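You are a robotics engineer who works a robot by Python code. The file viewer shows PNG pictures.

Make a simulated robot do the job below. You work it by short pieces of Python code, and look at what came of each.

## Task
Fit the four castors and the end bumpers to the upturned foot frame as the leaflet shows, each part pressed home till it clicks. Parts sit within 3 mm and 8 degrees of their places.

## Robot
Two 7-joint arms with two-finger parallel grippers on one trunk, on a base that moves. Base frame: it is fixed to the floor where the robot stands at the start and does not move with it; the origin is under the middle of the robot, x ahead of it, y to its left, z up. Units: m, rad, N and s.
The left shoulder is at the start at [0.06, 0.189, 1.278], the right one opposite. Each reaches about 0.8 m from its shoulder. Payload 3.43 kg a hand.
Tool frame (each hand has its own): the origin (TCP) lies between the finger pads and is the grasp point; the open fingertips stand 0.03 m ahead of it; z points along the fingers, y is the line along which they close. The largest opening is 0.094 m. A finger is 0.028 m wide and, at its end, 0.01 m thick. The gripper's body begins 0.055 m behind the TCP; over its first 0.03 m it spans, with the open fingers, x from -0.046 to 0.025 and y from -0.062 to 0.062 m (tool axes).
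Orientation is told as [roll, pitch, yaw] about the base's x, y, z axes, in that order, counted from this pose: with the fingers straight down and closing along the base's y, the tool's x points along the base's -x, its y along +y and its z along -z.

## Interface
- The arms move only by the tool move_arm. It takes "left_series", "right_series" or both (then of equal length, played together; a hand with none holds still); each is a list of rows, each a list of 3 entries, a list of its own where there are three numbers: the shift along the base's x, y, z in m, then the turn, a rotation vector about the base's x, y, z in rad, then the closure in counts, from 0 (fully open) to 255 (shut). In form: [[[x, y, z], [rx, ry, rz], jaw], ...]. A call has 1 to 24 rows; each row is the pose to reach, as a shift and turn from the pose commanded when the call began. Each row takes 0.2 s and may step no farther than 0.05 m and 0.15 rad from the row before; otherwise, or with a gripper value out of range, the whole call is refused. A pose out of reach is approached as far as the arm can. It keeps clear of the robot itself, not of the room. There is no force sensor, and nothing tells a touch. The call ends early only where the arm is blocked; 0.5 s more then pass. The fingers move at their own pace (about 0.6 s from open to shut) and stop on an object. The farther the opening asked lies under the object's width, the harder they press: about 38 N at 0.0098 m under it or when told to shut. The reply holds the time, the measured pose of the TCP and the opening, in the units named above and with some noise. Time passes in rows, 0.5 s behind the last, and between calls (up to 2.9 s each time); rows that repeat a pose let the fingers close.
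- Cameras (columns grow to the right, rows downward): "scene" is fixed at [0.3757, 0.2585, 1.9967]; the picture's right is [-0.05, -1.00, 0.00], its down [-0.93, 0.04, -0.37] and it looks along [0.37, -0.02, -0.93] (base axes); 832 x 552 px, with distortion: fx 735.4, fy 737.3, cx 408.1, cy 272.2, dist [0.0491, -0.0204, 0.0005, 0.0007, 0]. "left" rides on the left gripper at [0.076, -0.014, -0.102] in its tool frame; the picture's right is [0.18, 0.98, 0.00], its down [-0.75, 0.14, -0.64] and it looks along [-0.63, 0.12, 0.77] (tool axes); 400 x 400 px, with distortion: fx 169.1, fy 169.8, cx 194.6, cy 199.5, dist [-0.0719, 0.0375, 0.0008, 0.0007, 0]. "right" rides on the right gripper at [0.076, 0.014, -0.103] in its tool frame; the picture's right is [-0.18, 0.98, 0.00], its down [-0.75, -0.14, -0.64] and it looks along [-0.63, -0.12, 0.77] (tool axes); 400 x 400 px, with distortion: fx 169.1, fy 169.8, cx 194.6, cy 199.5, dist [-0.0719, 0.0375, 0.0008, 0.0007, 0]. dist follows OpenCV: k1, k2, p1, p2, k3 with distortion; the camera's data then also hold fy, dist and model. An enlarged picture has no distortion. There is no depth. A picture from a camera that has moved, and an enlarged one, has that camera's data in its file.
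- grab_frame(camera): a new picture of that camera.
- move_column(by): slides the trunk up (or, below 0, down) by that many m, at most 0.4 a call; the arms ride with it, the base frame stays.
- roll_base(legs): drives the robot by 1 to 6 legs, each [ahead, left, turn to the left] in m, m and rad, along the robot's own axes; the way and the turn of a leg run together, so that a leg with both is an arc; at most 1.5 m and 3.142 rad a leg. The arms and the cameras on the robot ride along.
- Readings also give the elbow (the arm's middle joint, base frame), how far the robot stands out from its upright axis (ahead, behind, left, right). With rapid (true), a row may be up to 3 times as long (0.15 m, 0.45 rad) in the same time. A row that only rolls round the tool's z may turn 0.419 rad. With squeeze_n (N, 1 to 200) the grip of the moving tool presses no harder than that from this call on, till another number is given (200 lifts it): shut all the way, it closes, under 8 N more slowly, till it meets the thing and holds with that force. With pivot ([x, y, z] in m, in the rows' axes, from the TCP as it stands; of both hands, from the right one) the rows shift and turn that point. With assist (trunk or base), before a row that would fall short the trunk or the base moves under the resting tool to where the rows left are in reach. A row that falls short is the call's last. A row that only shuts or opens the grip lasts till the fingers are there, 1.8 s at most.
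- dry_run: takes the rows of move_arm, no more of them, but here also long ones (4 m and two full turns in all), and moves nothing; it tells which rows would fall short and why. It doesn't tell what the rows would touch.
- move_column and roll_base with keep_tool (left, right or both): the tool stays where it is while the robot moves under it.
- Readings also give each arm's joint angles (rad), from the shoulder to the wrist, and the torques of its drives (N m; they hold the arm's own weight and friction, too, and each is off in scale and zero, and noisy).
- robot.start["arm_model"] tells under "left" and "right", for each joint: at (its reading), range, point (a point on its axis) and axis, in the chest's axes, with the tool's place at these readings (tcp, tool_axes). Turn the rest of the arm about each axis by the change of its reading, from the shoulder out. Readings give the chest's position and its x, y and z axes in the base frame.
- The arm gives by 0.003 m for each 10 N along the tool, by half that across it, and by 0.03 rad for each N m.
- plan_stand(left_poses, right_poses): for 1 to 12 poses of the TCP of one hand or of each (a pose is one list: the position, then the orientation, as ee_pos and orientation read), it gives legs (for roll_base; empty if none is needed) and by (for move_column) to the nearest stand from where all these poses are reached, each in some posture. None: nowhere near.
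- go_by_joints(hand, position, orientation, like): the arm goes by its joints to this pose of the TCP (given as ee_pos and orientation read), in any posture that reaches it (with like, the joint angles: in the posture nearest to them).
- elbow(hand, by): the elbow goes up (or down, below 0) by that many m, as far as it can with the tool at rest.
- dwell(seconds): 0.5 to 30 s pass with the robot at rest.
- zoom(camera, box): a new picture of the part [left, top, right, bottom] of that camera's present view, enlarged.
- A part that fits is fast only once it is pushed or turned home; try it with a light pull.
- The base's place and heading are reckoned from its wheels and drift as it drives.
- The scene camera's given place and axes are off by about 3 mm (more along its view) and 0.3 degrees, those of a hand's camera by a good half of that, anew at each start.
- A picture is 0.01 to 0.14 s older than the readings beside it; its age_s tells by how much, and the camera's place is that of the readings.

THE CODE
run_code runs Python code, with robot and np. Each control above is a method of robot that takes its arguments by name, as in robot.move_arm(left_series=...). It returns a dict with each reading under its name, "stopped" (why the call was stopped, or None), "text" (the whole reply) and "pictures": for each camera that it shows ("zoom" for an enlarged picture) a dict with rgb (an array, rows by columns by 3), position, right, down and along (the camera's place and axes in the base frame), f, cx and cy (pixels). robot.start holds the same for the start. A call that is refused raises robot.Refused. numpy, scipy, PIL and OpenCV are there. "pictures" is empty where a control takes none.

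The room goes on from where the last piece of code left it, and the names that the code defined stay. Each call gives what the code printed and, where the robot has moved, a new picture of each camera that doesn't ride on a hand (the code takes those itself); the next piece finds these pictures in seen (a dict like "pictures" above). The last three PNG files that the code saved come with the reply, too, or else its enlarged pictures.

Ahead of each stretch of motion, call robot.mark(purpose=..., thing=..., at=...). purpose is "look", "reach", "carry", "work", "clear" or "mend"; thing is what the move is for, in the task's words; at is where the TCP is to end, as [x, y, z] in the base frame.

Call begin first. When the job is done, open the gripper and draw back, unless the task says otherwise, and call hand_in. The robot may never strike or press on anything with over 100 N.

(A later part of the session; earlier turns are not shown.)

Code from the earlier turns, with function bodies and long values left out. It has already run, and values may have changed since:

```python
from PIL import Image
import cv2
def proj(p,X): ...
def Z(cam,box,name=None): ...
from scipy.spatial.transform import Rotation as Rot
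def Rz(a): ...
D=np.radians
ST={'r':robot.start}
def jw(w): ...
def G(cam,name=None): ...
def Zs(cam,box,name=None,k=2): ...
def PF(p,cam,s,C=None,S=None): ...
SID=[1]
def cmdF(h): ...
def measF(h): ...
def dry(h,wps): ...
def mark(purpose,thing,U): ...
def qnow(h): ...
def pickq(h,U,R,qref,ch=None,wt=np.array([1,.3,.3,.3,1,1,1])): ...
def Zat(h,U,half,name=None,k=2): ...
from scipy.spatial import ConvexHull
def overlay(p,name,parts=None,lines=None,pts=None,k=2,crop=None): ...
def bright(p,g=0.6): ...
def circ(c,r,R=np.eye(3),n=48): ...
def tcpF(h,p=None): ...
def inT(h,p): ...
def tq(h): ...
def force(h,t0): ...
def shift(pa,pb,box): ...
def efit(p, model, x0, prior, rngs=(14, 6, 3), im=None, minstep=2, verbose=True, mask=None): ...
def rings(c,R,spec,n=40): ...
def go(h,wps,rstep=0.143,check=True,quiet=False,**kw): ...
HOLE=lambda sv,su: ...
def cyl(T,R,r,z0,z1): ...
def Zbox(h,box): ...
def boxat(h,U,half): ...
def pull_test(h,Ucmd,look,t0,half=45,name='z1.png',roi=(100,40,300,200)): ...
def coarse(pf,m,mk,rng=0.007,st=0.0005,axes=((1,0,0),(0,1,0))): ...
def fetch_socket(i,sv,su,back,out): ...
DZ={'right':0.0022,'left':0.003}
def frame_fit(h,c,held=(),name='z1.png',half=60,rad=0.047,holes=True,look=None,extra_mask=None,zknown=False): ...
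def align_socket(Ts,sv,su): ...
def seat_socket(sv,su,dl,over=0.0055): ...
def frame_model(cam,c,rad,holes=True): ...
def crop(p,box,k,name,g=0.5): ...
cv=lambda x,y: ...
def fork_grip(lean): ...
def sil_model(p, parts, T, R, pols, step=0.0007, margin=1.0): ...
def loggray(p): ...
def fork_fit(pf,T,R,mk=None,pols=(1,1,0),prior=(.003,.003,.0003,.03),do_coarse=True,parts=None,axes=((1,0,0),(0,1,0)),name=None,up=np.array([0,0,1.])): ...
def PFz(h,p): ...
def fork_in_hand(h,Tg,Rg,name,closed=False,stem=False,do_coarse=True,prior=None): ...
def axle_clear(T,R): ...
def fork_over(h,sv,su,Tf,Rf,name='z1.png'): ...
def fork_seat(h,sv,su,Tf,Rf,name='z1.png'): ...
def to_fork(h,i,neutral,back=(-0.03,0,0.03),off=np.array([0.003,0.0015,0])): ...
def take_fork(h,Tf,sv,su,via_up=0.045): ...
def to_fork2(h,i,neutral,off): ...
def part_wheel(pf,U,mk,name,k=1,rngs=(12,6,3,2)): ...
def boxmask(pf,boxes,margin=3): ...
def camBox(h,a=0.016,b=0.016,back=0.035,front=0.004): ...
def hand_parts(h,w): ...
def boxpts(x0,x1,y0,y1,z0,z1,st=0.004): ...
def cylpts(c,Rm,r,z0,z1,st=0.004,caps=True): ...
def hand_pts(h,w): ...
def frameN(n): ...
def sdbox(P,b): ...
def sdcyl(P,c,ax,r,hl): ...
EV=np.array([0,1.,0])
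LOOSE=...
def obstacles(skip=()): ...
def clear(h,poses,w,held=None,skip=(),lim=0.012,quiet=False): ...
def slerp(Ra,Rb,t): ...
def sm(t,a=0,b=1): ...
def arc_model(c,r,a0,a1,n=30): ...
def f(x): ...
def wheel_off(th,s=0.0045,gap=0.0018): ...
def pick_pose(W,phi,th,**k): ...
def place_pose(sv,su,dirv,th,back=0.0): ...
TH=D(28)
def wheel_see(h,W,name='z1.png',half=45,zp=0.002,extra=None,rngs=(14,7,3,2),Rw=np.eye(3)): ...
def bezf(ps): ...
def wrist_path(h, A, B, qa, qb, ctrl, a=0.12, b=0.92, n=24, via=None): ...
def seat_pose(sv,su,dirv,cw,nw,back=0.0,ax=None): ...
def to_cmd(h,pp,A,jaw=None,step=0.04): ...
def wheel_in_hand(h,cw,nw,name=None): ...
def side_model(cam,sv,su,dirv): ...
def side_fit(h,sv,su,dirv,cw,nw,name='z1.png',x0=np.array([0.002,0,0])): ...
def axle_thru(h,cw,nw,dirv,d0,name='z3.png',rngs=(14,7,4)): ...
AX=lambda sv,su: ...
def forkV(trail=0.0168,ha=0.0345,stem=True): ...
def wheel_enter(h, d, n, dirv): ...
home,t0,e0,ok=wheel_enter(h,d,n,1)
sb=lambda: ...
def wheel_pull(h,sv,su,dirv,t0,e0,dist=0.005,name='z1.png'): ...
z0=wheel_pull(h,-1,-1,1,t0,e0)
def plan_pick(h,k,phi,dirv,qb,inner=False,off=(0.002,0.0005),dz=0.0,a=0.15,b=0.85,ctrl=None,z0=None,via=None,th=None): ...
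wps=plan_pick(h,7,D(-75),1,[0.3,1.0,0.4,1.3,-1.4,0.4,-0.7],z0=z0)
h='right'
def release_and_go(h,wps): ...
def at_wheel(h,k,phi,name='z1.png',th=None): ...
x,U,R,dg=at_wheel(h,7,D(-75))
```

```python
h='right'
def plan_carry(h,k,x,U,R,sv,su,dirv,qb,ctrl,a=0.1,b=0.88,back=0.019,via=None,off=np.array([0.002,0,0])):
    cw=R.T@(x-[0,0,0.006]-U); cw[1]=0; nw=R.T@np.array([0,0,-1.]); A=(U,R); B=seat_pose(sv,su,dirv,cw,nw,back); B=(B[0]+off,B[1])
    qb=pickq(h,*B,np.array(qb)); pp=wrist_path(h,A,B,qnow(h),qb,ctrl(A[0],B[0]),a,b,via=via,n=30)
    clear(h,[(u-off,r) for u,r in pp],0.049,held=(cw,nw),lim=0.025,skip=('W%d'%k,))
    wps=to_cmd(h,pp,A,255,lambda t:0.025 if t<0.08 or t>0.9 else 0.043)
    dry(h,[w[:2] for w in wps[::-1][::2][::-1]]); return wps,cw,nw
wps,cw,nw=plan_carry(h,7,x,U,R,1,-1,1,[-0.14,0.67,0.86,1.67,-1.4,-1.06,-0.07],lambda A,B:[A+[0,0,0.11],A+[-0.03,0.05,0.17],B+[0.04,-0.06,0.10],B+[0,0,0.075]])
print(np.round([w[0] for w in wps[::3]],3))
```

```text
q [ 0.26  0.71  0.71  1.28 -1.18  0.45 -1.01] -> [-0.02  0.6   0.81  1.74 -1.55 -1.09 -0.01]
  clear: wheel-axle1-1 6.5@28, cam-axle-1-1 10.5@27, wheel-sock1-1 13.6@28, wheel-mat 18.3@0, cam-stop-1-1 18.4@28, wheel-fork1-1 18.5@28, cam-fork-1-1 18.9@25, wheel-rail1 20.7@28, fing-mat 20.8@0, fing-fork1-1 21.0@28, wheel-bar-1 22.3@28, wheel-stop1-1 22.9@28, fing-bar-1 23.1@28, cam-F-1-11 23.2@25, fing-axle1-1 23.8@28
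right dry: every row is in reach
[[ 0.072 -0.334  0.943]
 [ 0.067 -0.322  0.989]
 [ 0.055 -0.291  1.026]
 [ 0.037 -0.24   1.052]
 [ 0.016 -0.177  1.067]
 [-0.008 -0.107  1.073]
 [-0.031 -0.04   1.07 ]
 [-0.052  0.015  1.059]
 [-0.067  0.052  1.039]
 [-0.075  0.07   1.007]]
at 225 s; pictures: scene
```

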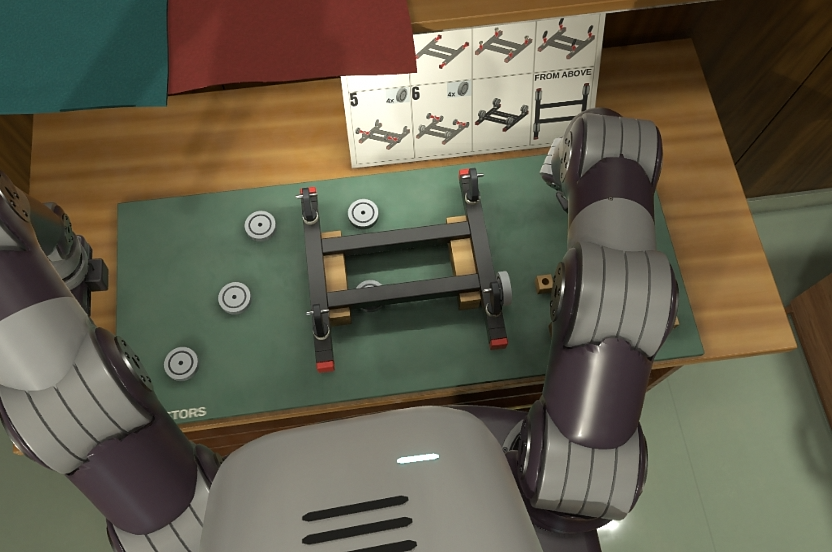

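```python
h='right'
def grab_and_carry(h,k,wps):
    mark('reach','wheel',cmdF(h)[0]); go(h,[(None,None,255)],quiet=True); w=ST['r'][h+'_gripper_width']; print('width',w)
    assert 0.046<w<0.051
    LOOSE.pop(k,None); mark('carry','wheel',wps[-1][0]); go(h,wps)
def axle_thru(h,cw,nw,dirv,d0,name='z3.png',rngs=(20,10,5)):
    g=G(h); c=proj(inT(h,g),cw-nw*0.006); ph=Zs(h,[c[0]-12,c[1]-12,c[0]+12,c[1]+12]); pf=PF(ph,h,SID[0]); U,R=tcpF(h,ph); Wc=U+R@cw; n=R@nw; Rw=frameN(n); e=EV*dirv
    Es=[ConvexHull(proj(pf,circ(Wc+s*n*0.006,0.00355,Rw))).equations for s in(-1,1)]
    mk=lambda q:np.all([(q@E[:,:2].T+E[:,2]).max(1)<-4 for E in Es],0)
    f=lambda x:rings(Wc+d0+[x[0],0,x[1]]-e*0.0143,frameN(e),[(0.003,0,-1)],n=90)
    try: x=efit(pf,f,np.zeros(2),[.001,.001],rngs=rngs,mask=mk,im=loggray(pf),minstep=1.5)
    except Exception as ex: print(ex); x=np.zeros(2)
    d=d0+[x[0],0,x[1]]; ax=Wc+d0
    overlay(bright(pf,0.5),name,lines=[circ(Wc-n*0.006,0.00355,Rw),circ(Wc+n*0.006,0.00355,Rw),circ(ax-e*0.017,0.0018,frameN(e)),circ(ax-e*0.0143,0.003,frameN(e))],pts=efit.pts)
    print('axle-wheel through the hole',np.round(d*1000,2)); return d
def at_axle(h,sv,su,dirv,cw,nw):
    cw,nw=wheel_in_hand(h,cw,nw); d,n,pf,xs=side_fit(h,sv,su,dirv,cw,nw); d2=axle_thru(h,cw,nw,dirv,d)
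    ps=Zat('scene',AX(sv,su)-EV*dirv*0.02,25); psf=PF(ps,'scene',None); ax=AX(sv,su)+[0.001,0,0]; Wc=ax-d; e=EV*dirv
    overlay(bright(psf,0.7),'z2.png',[cyl(ax,frameN(EV),0.003,-0.0143,0.0143),cyl(ax,frameN(EV),0.0018,-0.017,0.017)],lines=[circ(Wc+e*0.006,r,frameN(EV)) for r in(0.00355,0.025)]+[circ(Wc-e*0.006,0.025,frameN(EV))],k=1)
    return cw,nw,d,d2,n
grab_and_carry(h,7,wps)
cw,nw,d,d2,n=at_axle(h,1,-1,1,cw,nw)
```

```text
width 0.0487
right at [-0.0763  0.0722  0.9933] err [-0.2  1.2  1. ] mrad [ 0.  0. -4.] w 0.0487 q [-0.06  0.92  0.5   1.88 -1.43 -1.1  -0.18] tq [0.13, -12.68, -4.83, 0.24, -0.18, -0.94, -0.07] elb [-0.07 -0.11  1.36]
efit d [ 0.26  0.12  0.14 -3.87] n 162 / 180 med px 0.45
efit d [ 0.21 -3.73  0.91] n 113 / 116 med px 0.58
frame shift [ 2.2 -3.7  1.4] axle-wheel [ 1.4 26.3  1.1] wheel axis [0.001 1.    0.005]
efit d [-0.16 -1.11] n 34 / 90 med px 0.29
axle-wheel through the hole [ 1.22 26.26 -0.02]
at 230 s; pictures: scene, z1.png, z3.png, z2.png
```

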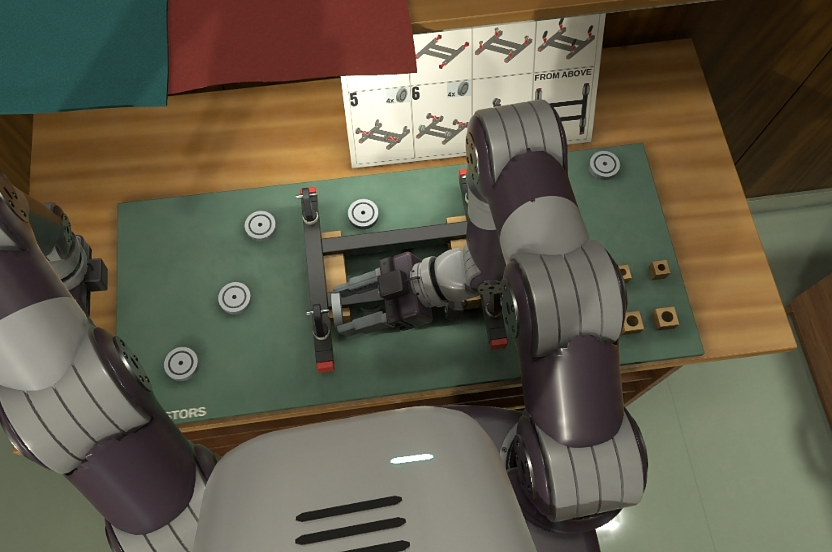

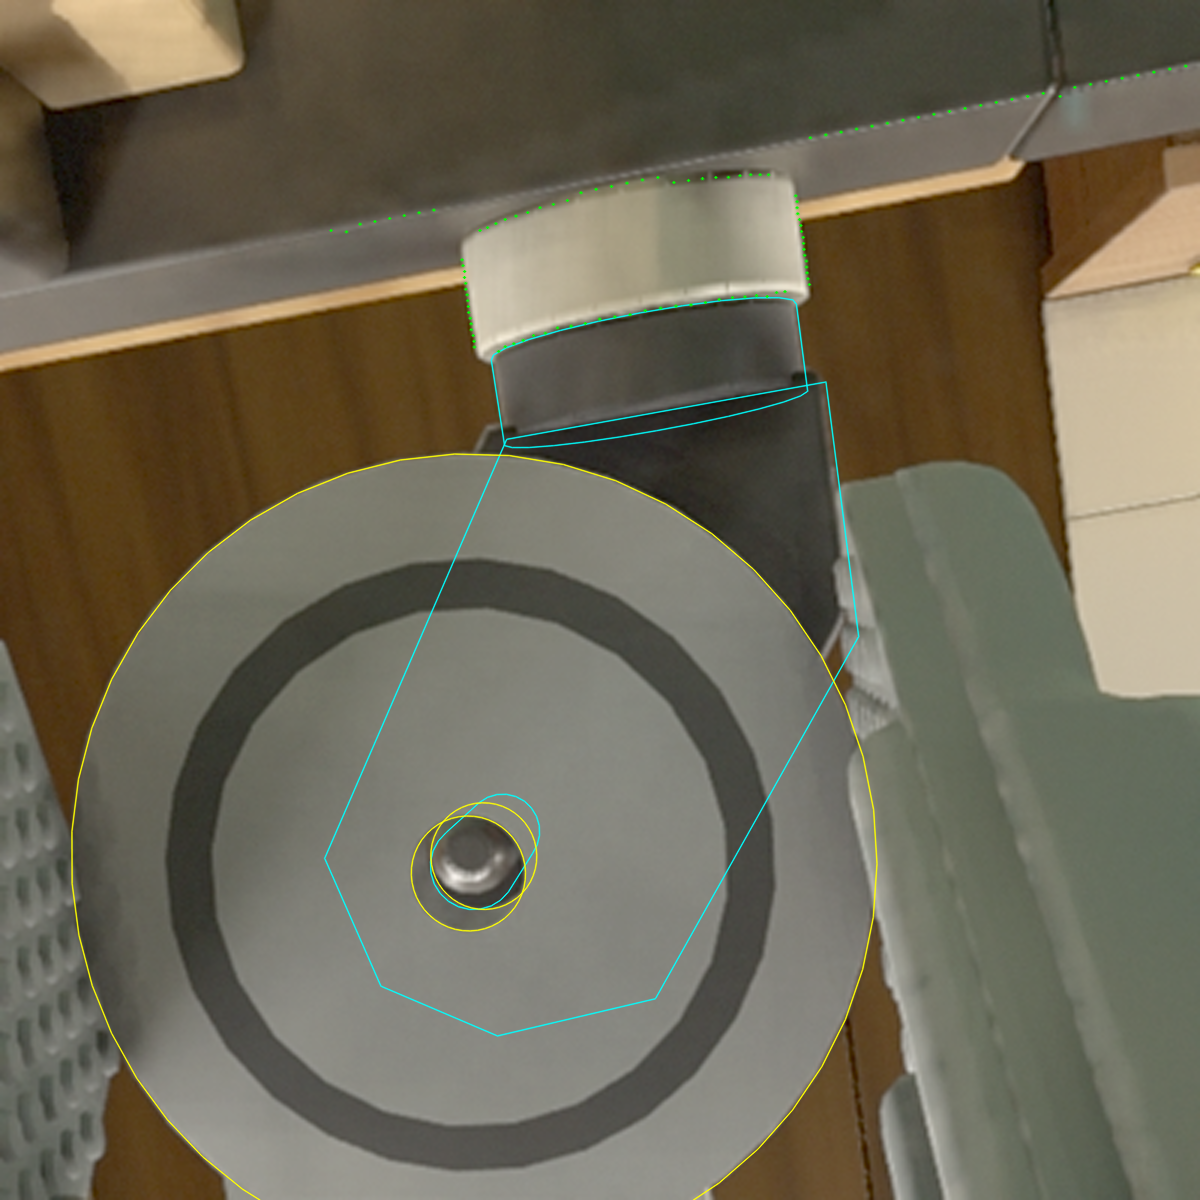

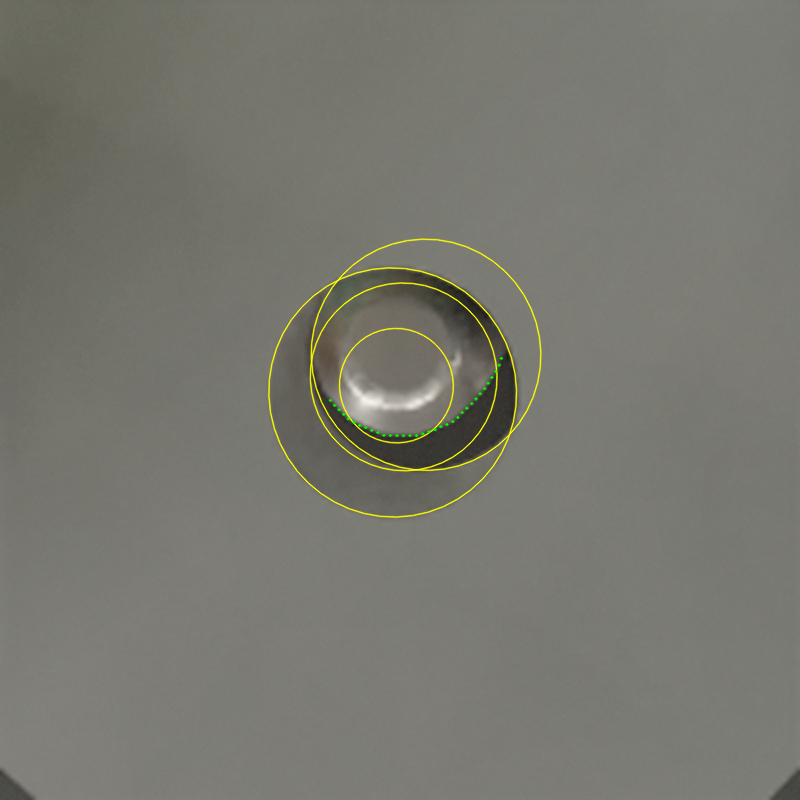

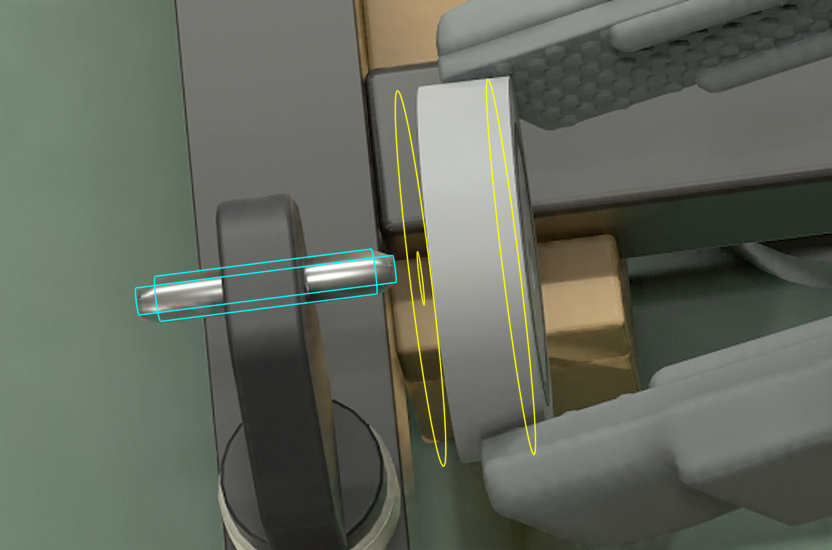

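```python
h='right'
d2=axle_thru(h,cw,nw,1,np.array([d2[0],0.0292,d2[2]]))
def wheel_press(h,home,t0,e0,dirv,over=0.008):
    e=EV*dirv
    go(h,[(home-e*0.001,None,255,0.005),(home+e*over,None,255,0.003)]); F=force(h,t0); lag=measF(h)[0]-cmdF(h)[0]-e0; print('lag',np.round(lag*1000,1)); return F,lag
def wheel_look(h,sv,su,dirv,name='z1.png'):
    g=G('scene'); c=proj(PF(g,'scene',None),AX(sv,su)-EV*dirv*0.005); a=Z('scene',[c[0]-39,c[1]-26,c[0]+39,c[1]+26]); b=Z(h,boxat(h,HOLE(sv,su)+[0.008,0,0.025],40))
    Image.fromarray(np.hstack([bright(a,0.7)['rgb'],cv2.resize(np.asarray(bright(b,0.55)['rgb']),(a['rgb'].shape[0],)*2,interpolation=cv2.INTER_CUBIC)])).save(name)
home,t0,e0,ok=wheel_enter(h,d2,n,1); print(ok)
if ok: F,lag=wheel_press(h,home,t0,e0,1,0.0085)
wheel_look(h,1,-1,1)
```

```text
efit d [0.29 0.29] n 34 / 90 med px 0.36
axle-wheel through the hole [ 1.52 29.2   0.28]
right at [-0.0759  0.0842  0.9942] err [-1.3  1.   1.7] mrad [ 0.  0. -4.] w 0.0487 q [-0.1   0.92  0.5   1.88 -1.39 -1.11 -0.18] tq [0.41, -12.89, -4.98, 0.19, -0.32, -1.04, -0.01] elb [-0.07 -0.1   1.36]
force by hand ~ [-0.2 -1.   1.2]
lag [-1.1 -0.2  0.6]
True
right at [-0.0745  0.0905  0.9928] err [ 0.1 -7.2  0.3] mrad [-5. -0.  0.] w 0.0487 q [-0.13  0.92  0.5   1.87 -1.36 -1.11 -0.17] tq [-3.89, -13.2, -4.81, 0.61, -1.1, -2.58, 0.0] elb [-0.07 -0.09  1.36]
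force by hand ~ [-3.2 12.   3.5]
lag [ 0.3 -8.4 -0.8]
at 232 s; pictures: scene, z3.png, z1.png
```

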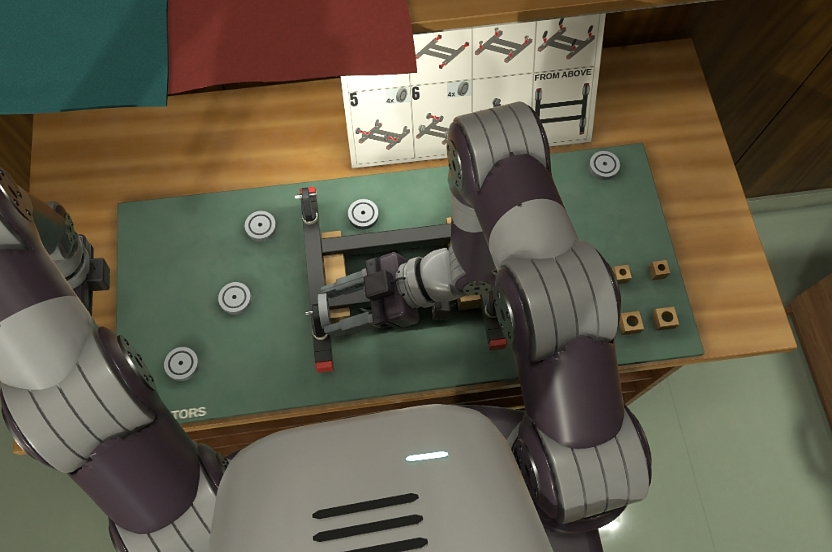

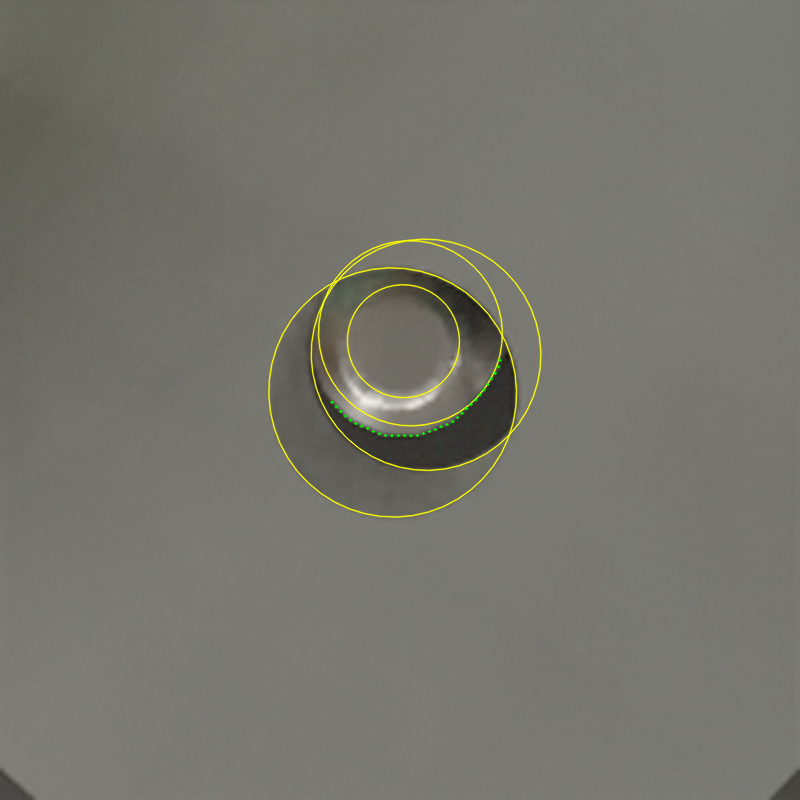

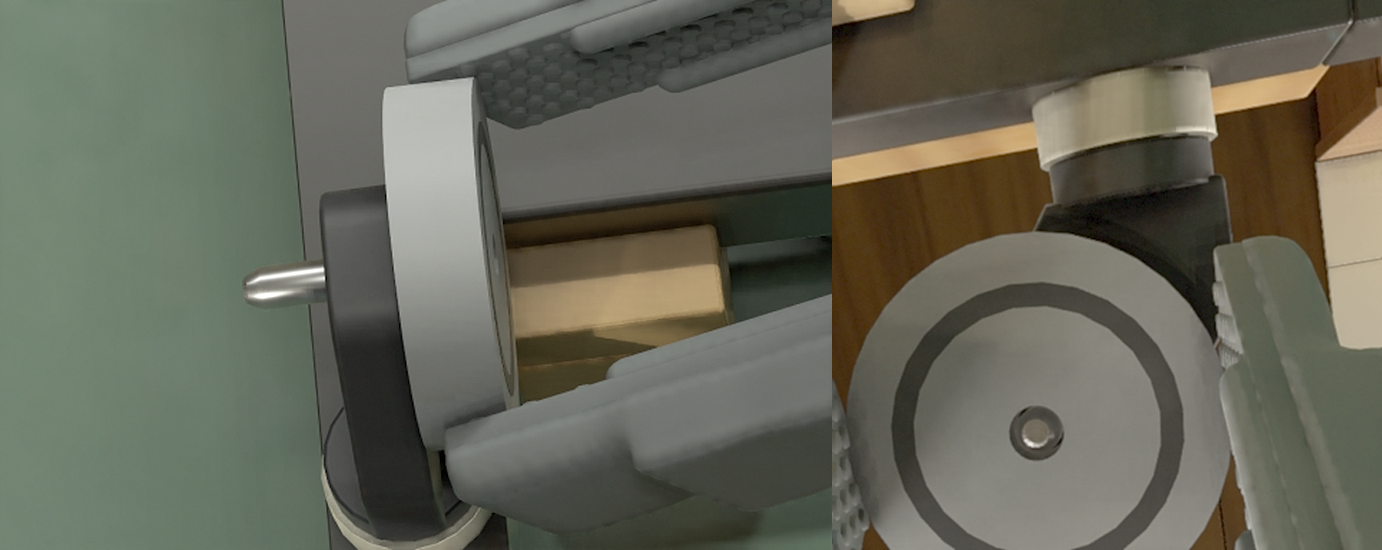

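```python
z0=wheel_pull('right',1,-1,1,t0,e0)
```

```text
right at [-0.0757  0.0839  0.9933] err [-1.2 -0.4  1.2] mrad [ 0.  0. -2.] w 0.0487 q [-0.1   0.92  0.5   1.87 -1.39 -1.11 -0.17] tq [-0.13, -12.99, -4.93, 0.09, -0.16, -1.02, -0.06] elb [-0.07 -0.1   1.37]
force by hand ~ [ 0.3  1.  -0. ]
hand moved [-1.1 -6.6  0.5] lag [-1.  -1.6  0.1] socket shift in hand picture px [-3.6  3.8]
at 233 s; pictures: scene, z1.png
```

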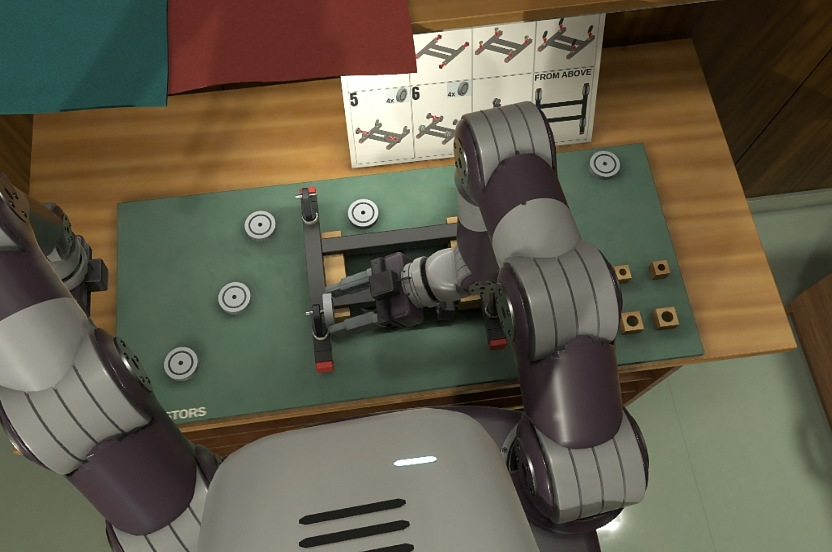

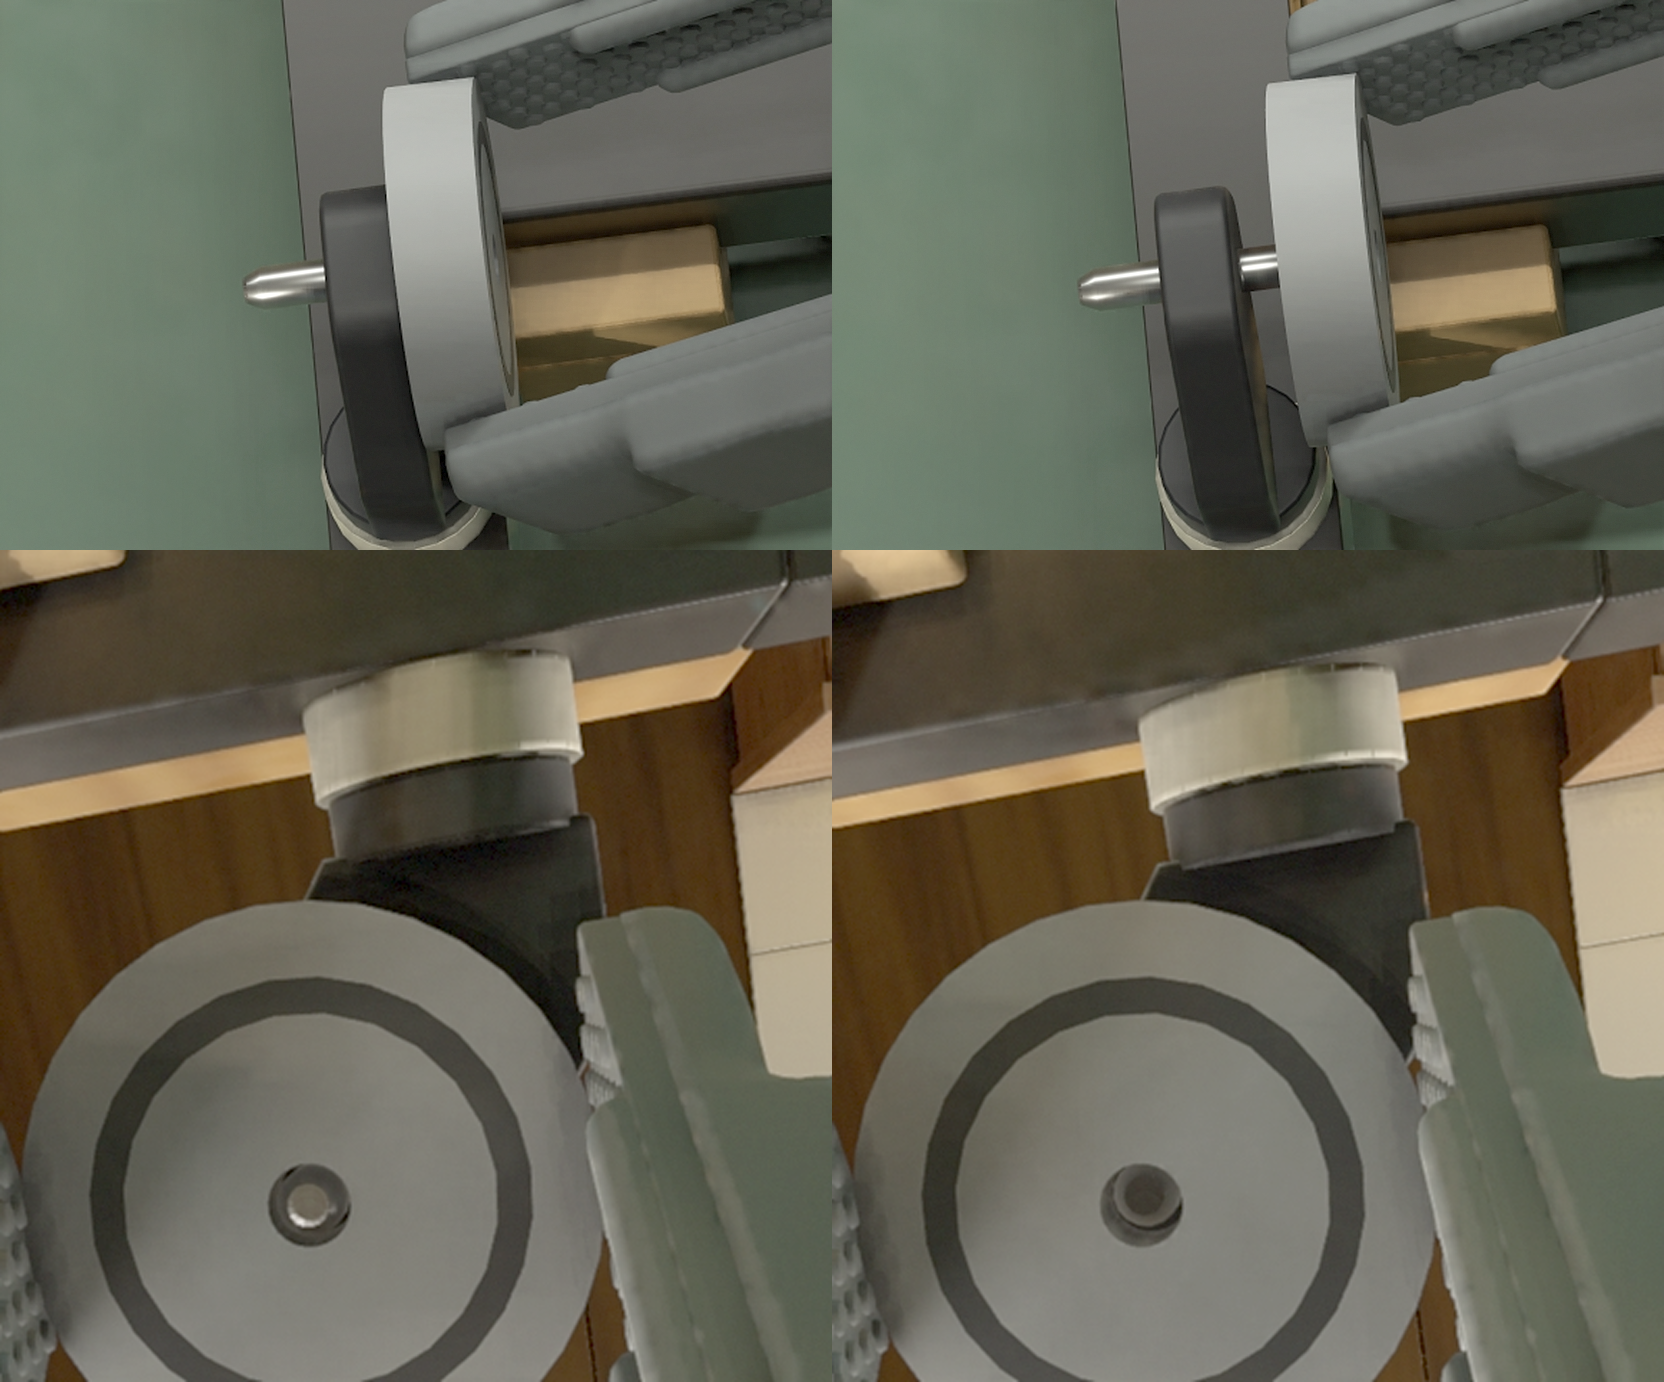

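```python
h='right'; e=EV
mark('mend','wheel',home)
go(h,[(home-e*0.0145,None,255,0.006)],quiet=True); t0=tq(h); e0=measF(h)[0]-cmdF(h)[0]
go(h,[(home-e*0.006,None,255,0.005),(home-e*0.001,None,255,0.005),(home+e*0.0115,None,255,0.003)]); F=force(h,t0); print('lag',np.round((measF(h)[0]-cmdF(h)[0]-e0)*1000,1))
wheel_look(h,1,-1,1)
```

```text
right at [-0.0748  0.0919  0.9928] err [-0.2 -8.7  0.3] mrad [-4.  0. -2.] w 0.0487 q [-0.14  0.92  0.5   1.87 -1.35 -1.1  -0.17] tq [-6.02, -13.68, -5.54, -0.13, -0.88, -3.27, 0.07] elb [-0.07 -0.09  1.36]
force by hand ~ [-2.7 19.1  3.1]
lag [ 0.5 -9.6 -1.8]
at 236 s; pictures: scene, z1.png
```

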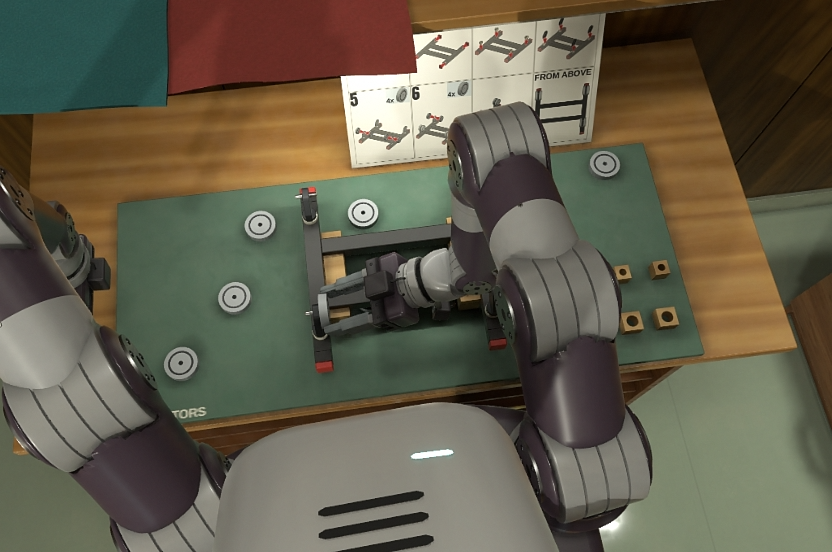

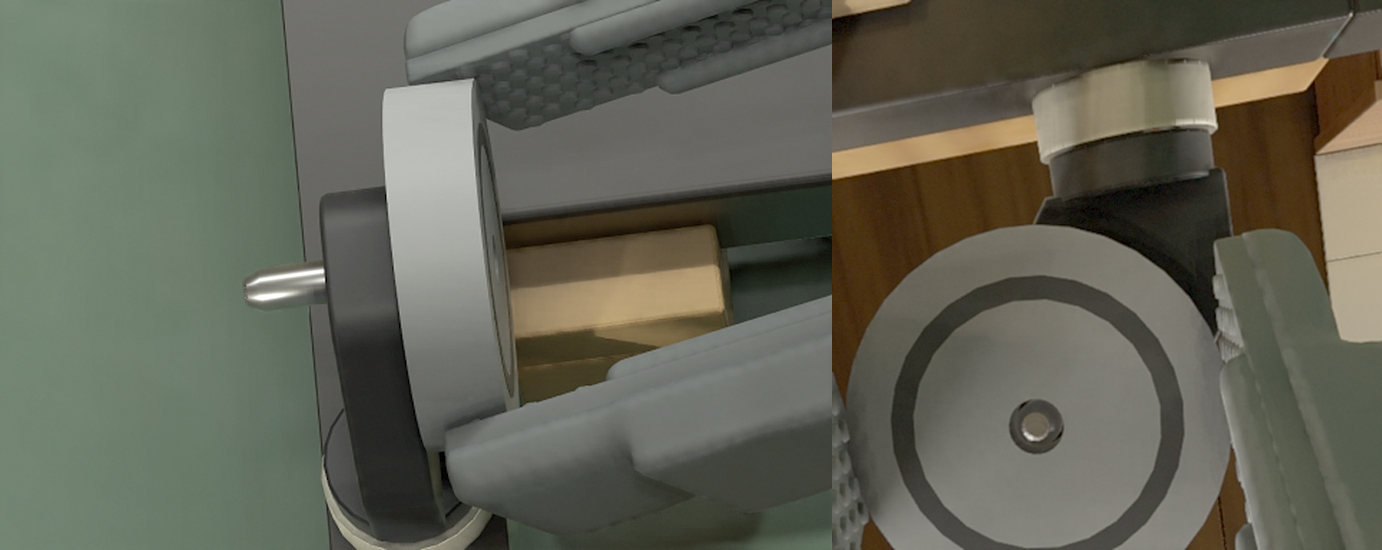

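```python
mark('work','wheel',home)
z0=wheel_pull('right',1,-1,1,t0,e0,dist=0.0055)
```

```text
right at [-0.0746  0.0857  0.993 ] err [-0.2  0.1  1.4] mrad [ 2.  0. -1.] w 0.0487 q [-0.1   0.92  0.51  1.87 -1.39 -1.11 -0.18] tq [0.29, -11.62, -4.68, 0.14, -0.41, -0.62, 0.01] elb [-0.07 -0.1   1.36]
force by hand ~ [-1.2 -1.7 -0.8]
hand moved [ 0.2 -6.2  0.2] lag [ 0.5 -0.7 -0.7] socket shift in hand picture px [-4.2  7.7]
at 237 s; pictures: scene, z1.png
```

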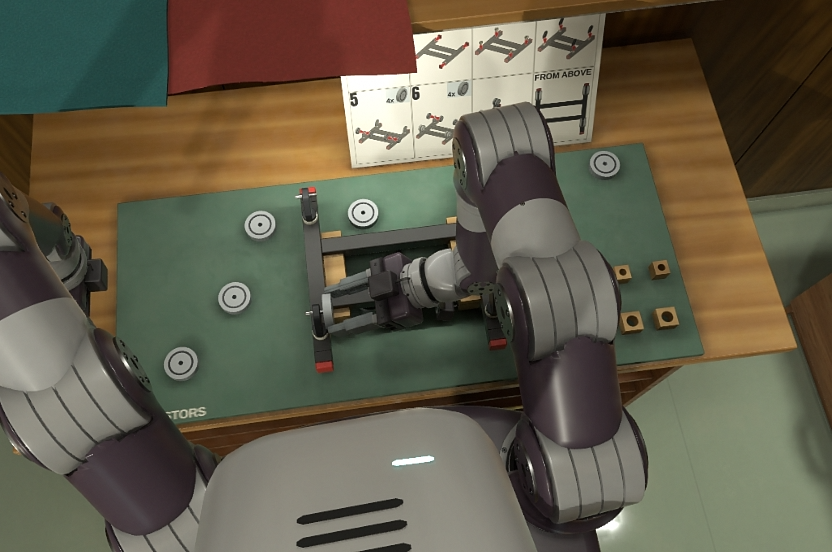

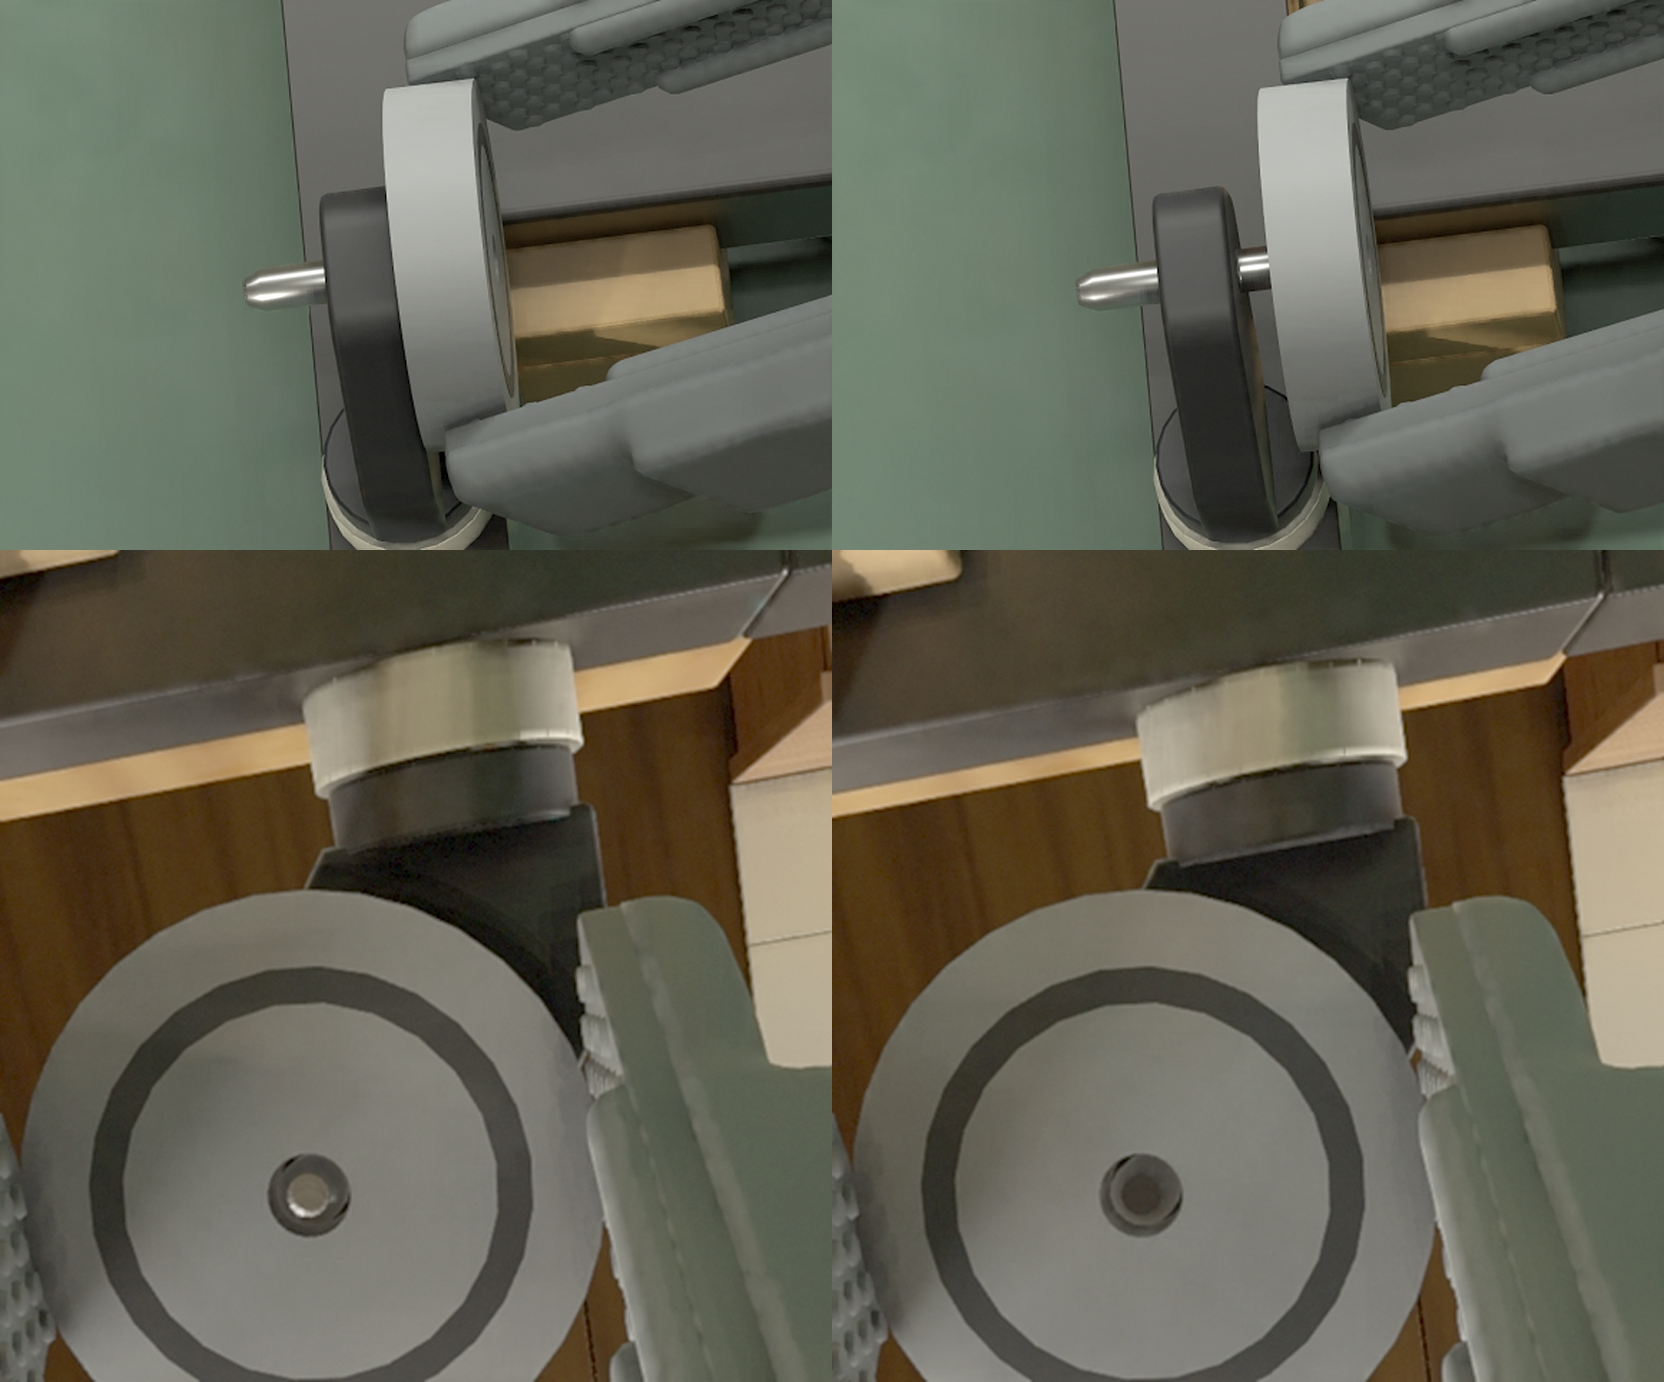

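```python
h='right'; e=EV
mark('mend','wheel',home-e*0.021)
go(h,[(home-e*0.021,None,255,0.008)]); t0=tq(h); e0=measF(h)[0]-cmdF(h)[0]
cw2,nw2=wheel_in_hand(h,cw,nw); print('in hand',cw2-cw,nw2-nw)
d,n,pf,xs=side_fit(h,1,-1,1,cw2,nw2); d2=axle_thru(h,cw2,nw2,1,np.array([0,0.033,0]))
ps=Zat('scene',AX(1,-1)-EV*0.02,25); psf=PF(ps,'scene',None); ax=AX(1,-1)+[0.001,0.0005,0]; Wc=ax-d2
overlay(bright(psf,0.7),'z2.png',[cyl(ax,frameN(EV),0.003,-0.0143,0.0143)]+[forkV()[0]+ax-[0.0168,0,0.0345]],lines=[circ(Wc+e*0.006,r,frameN(EV)) for r in(0.00355,0.025)]+[circ(Wc-e*0.006,0.025,frameN(EV))],k=2)
```

```text
right at [-0.0771  0.069   0.9946] err [-2.5  0.9  2.1] mrad [0. 1. 1.] w 0.0487 q [-0.04  0.92  0.51  1.88 -1.44 -1.1  -0.18] tq [0.53, -12.79, -4.88, 0.18, -0.22, -0.94, -0.05] elb [-0.07 -0.11  1.37]
efit d [-0.   -0.02  0.02 -2.78] n 162 / 180 med px 0.44
in hand [-0. -0.  0.] [-0.0024  0.     -0.0013]
efit d [-0.14 -3.29  0.55] n 107 / 116 med px 0.45
frame shift [ 1.9 -3.3  1. ] axle-wheel [ 1.3 31.3  0.1] wheel axis [-0.001  1.     0.01 ]
efit d [ 1.29 -0.88] n 35 / 90 med px 0.30
axle-wheel through the hole [ 1.29 33.   -0.88]
at 238 s; pictures: scene, z1.png, z3.png, z2.png
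```

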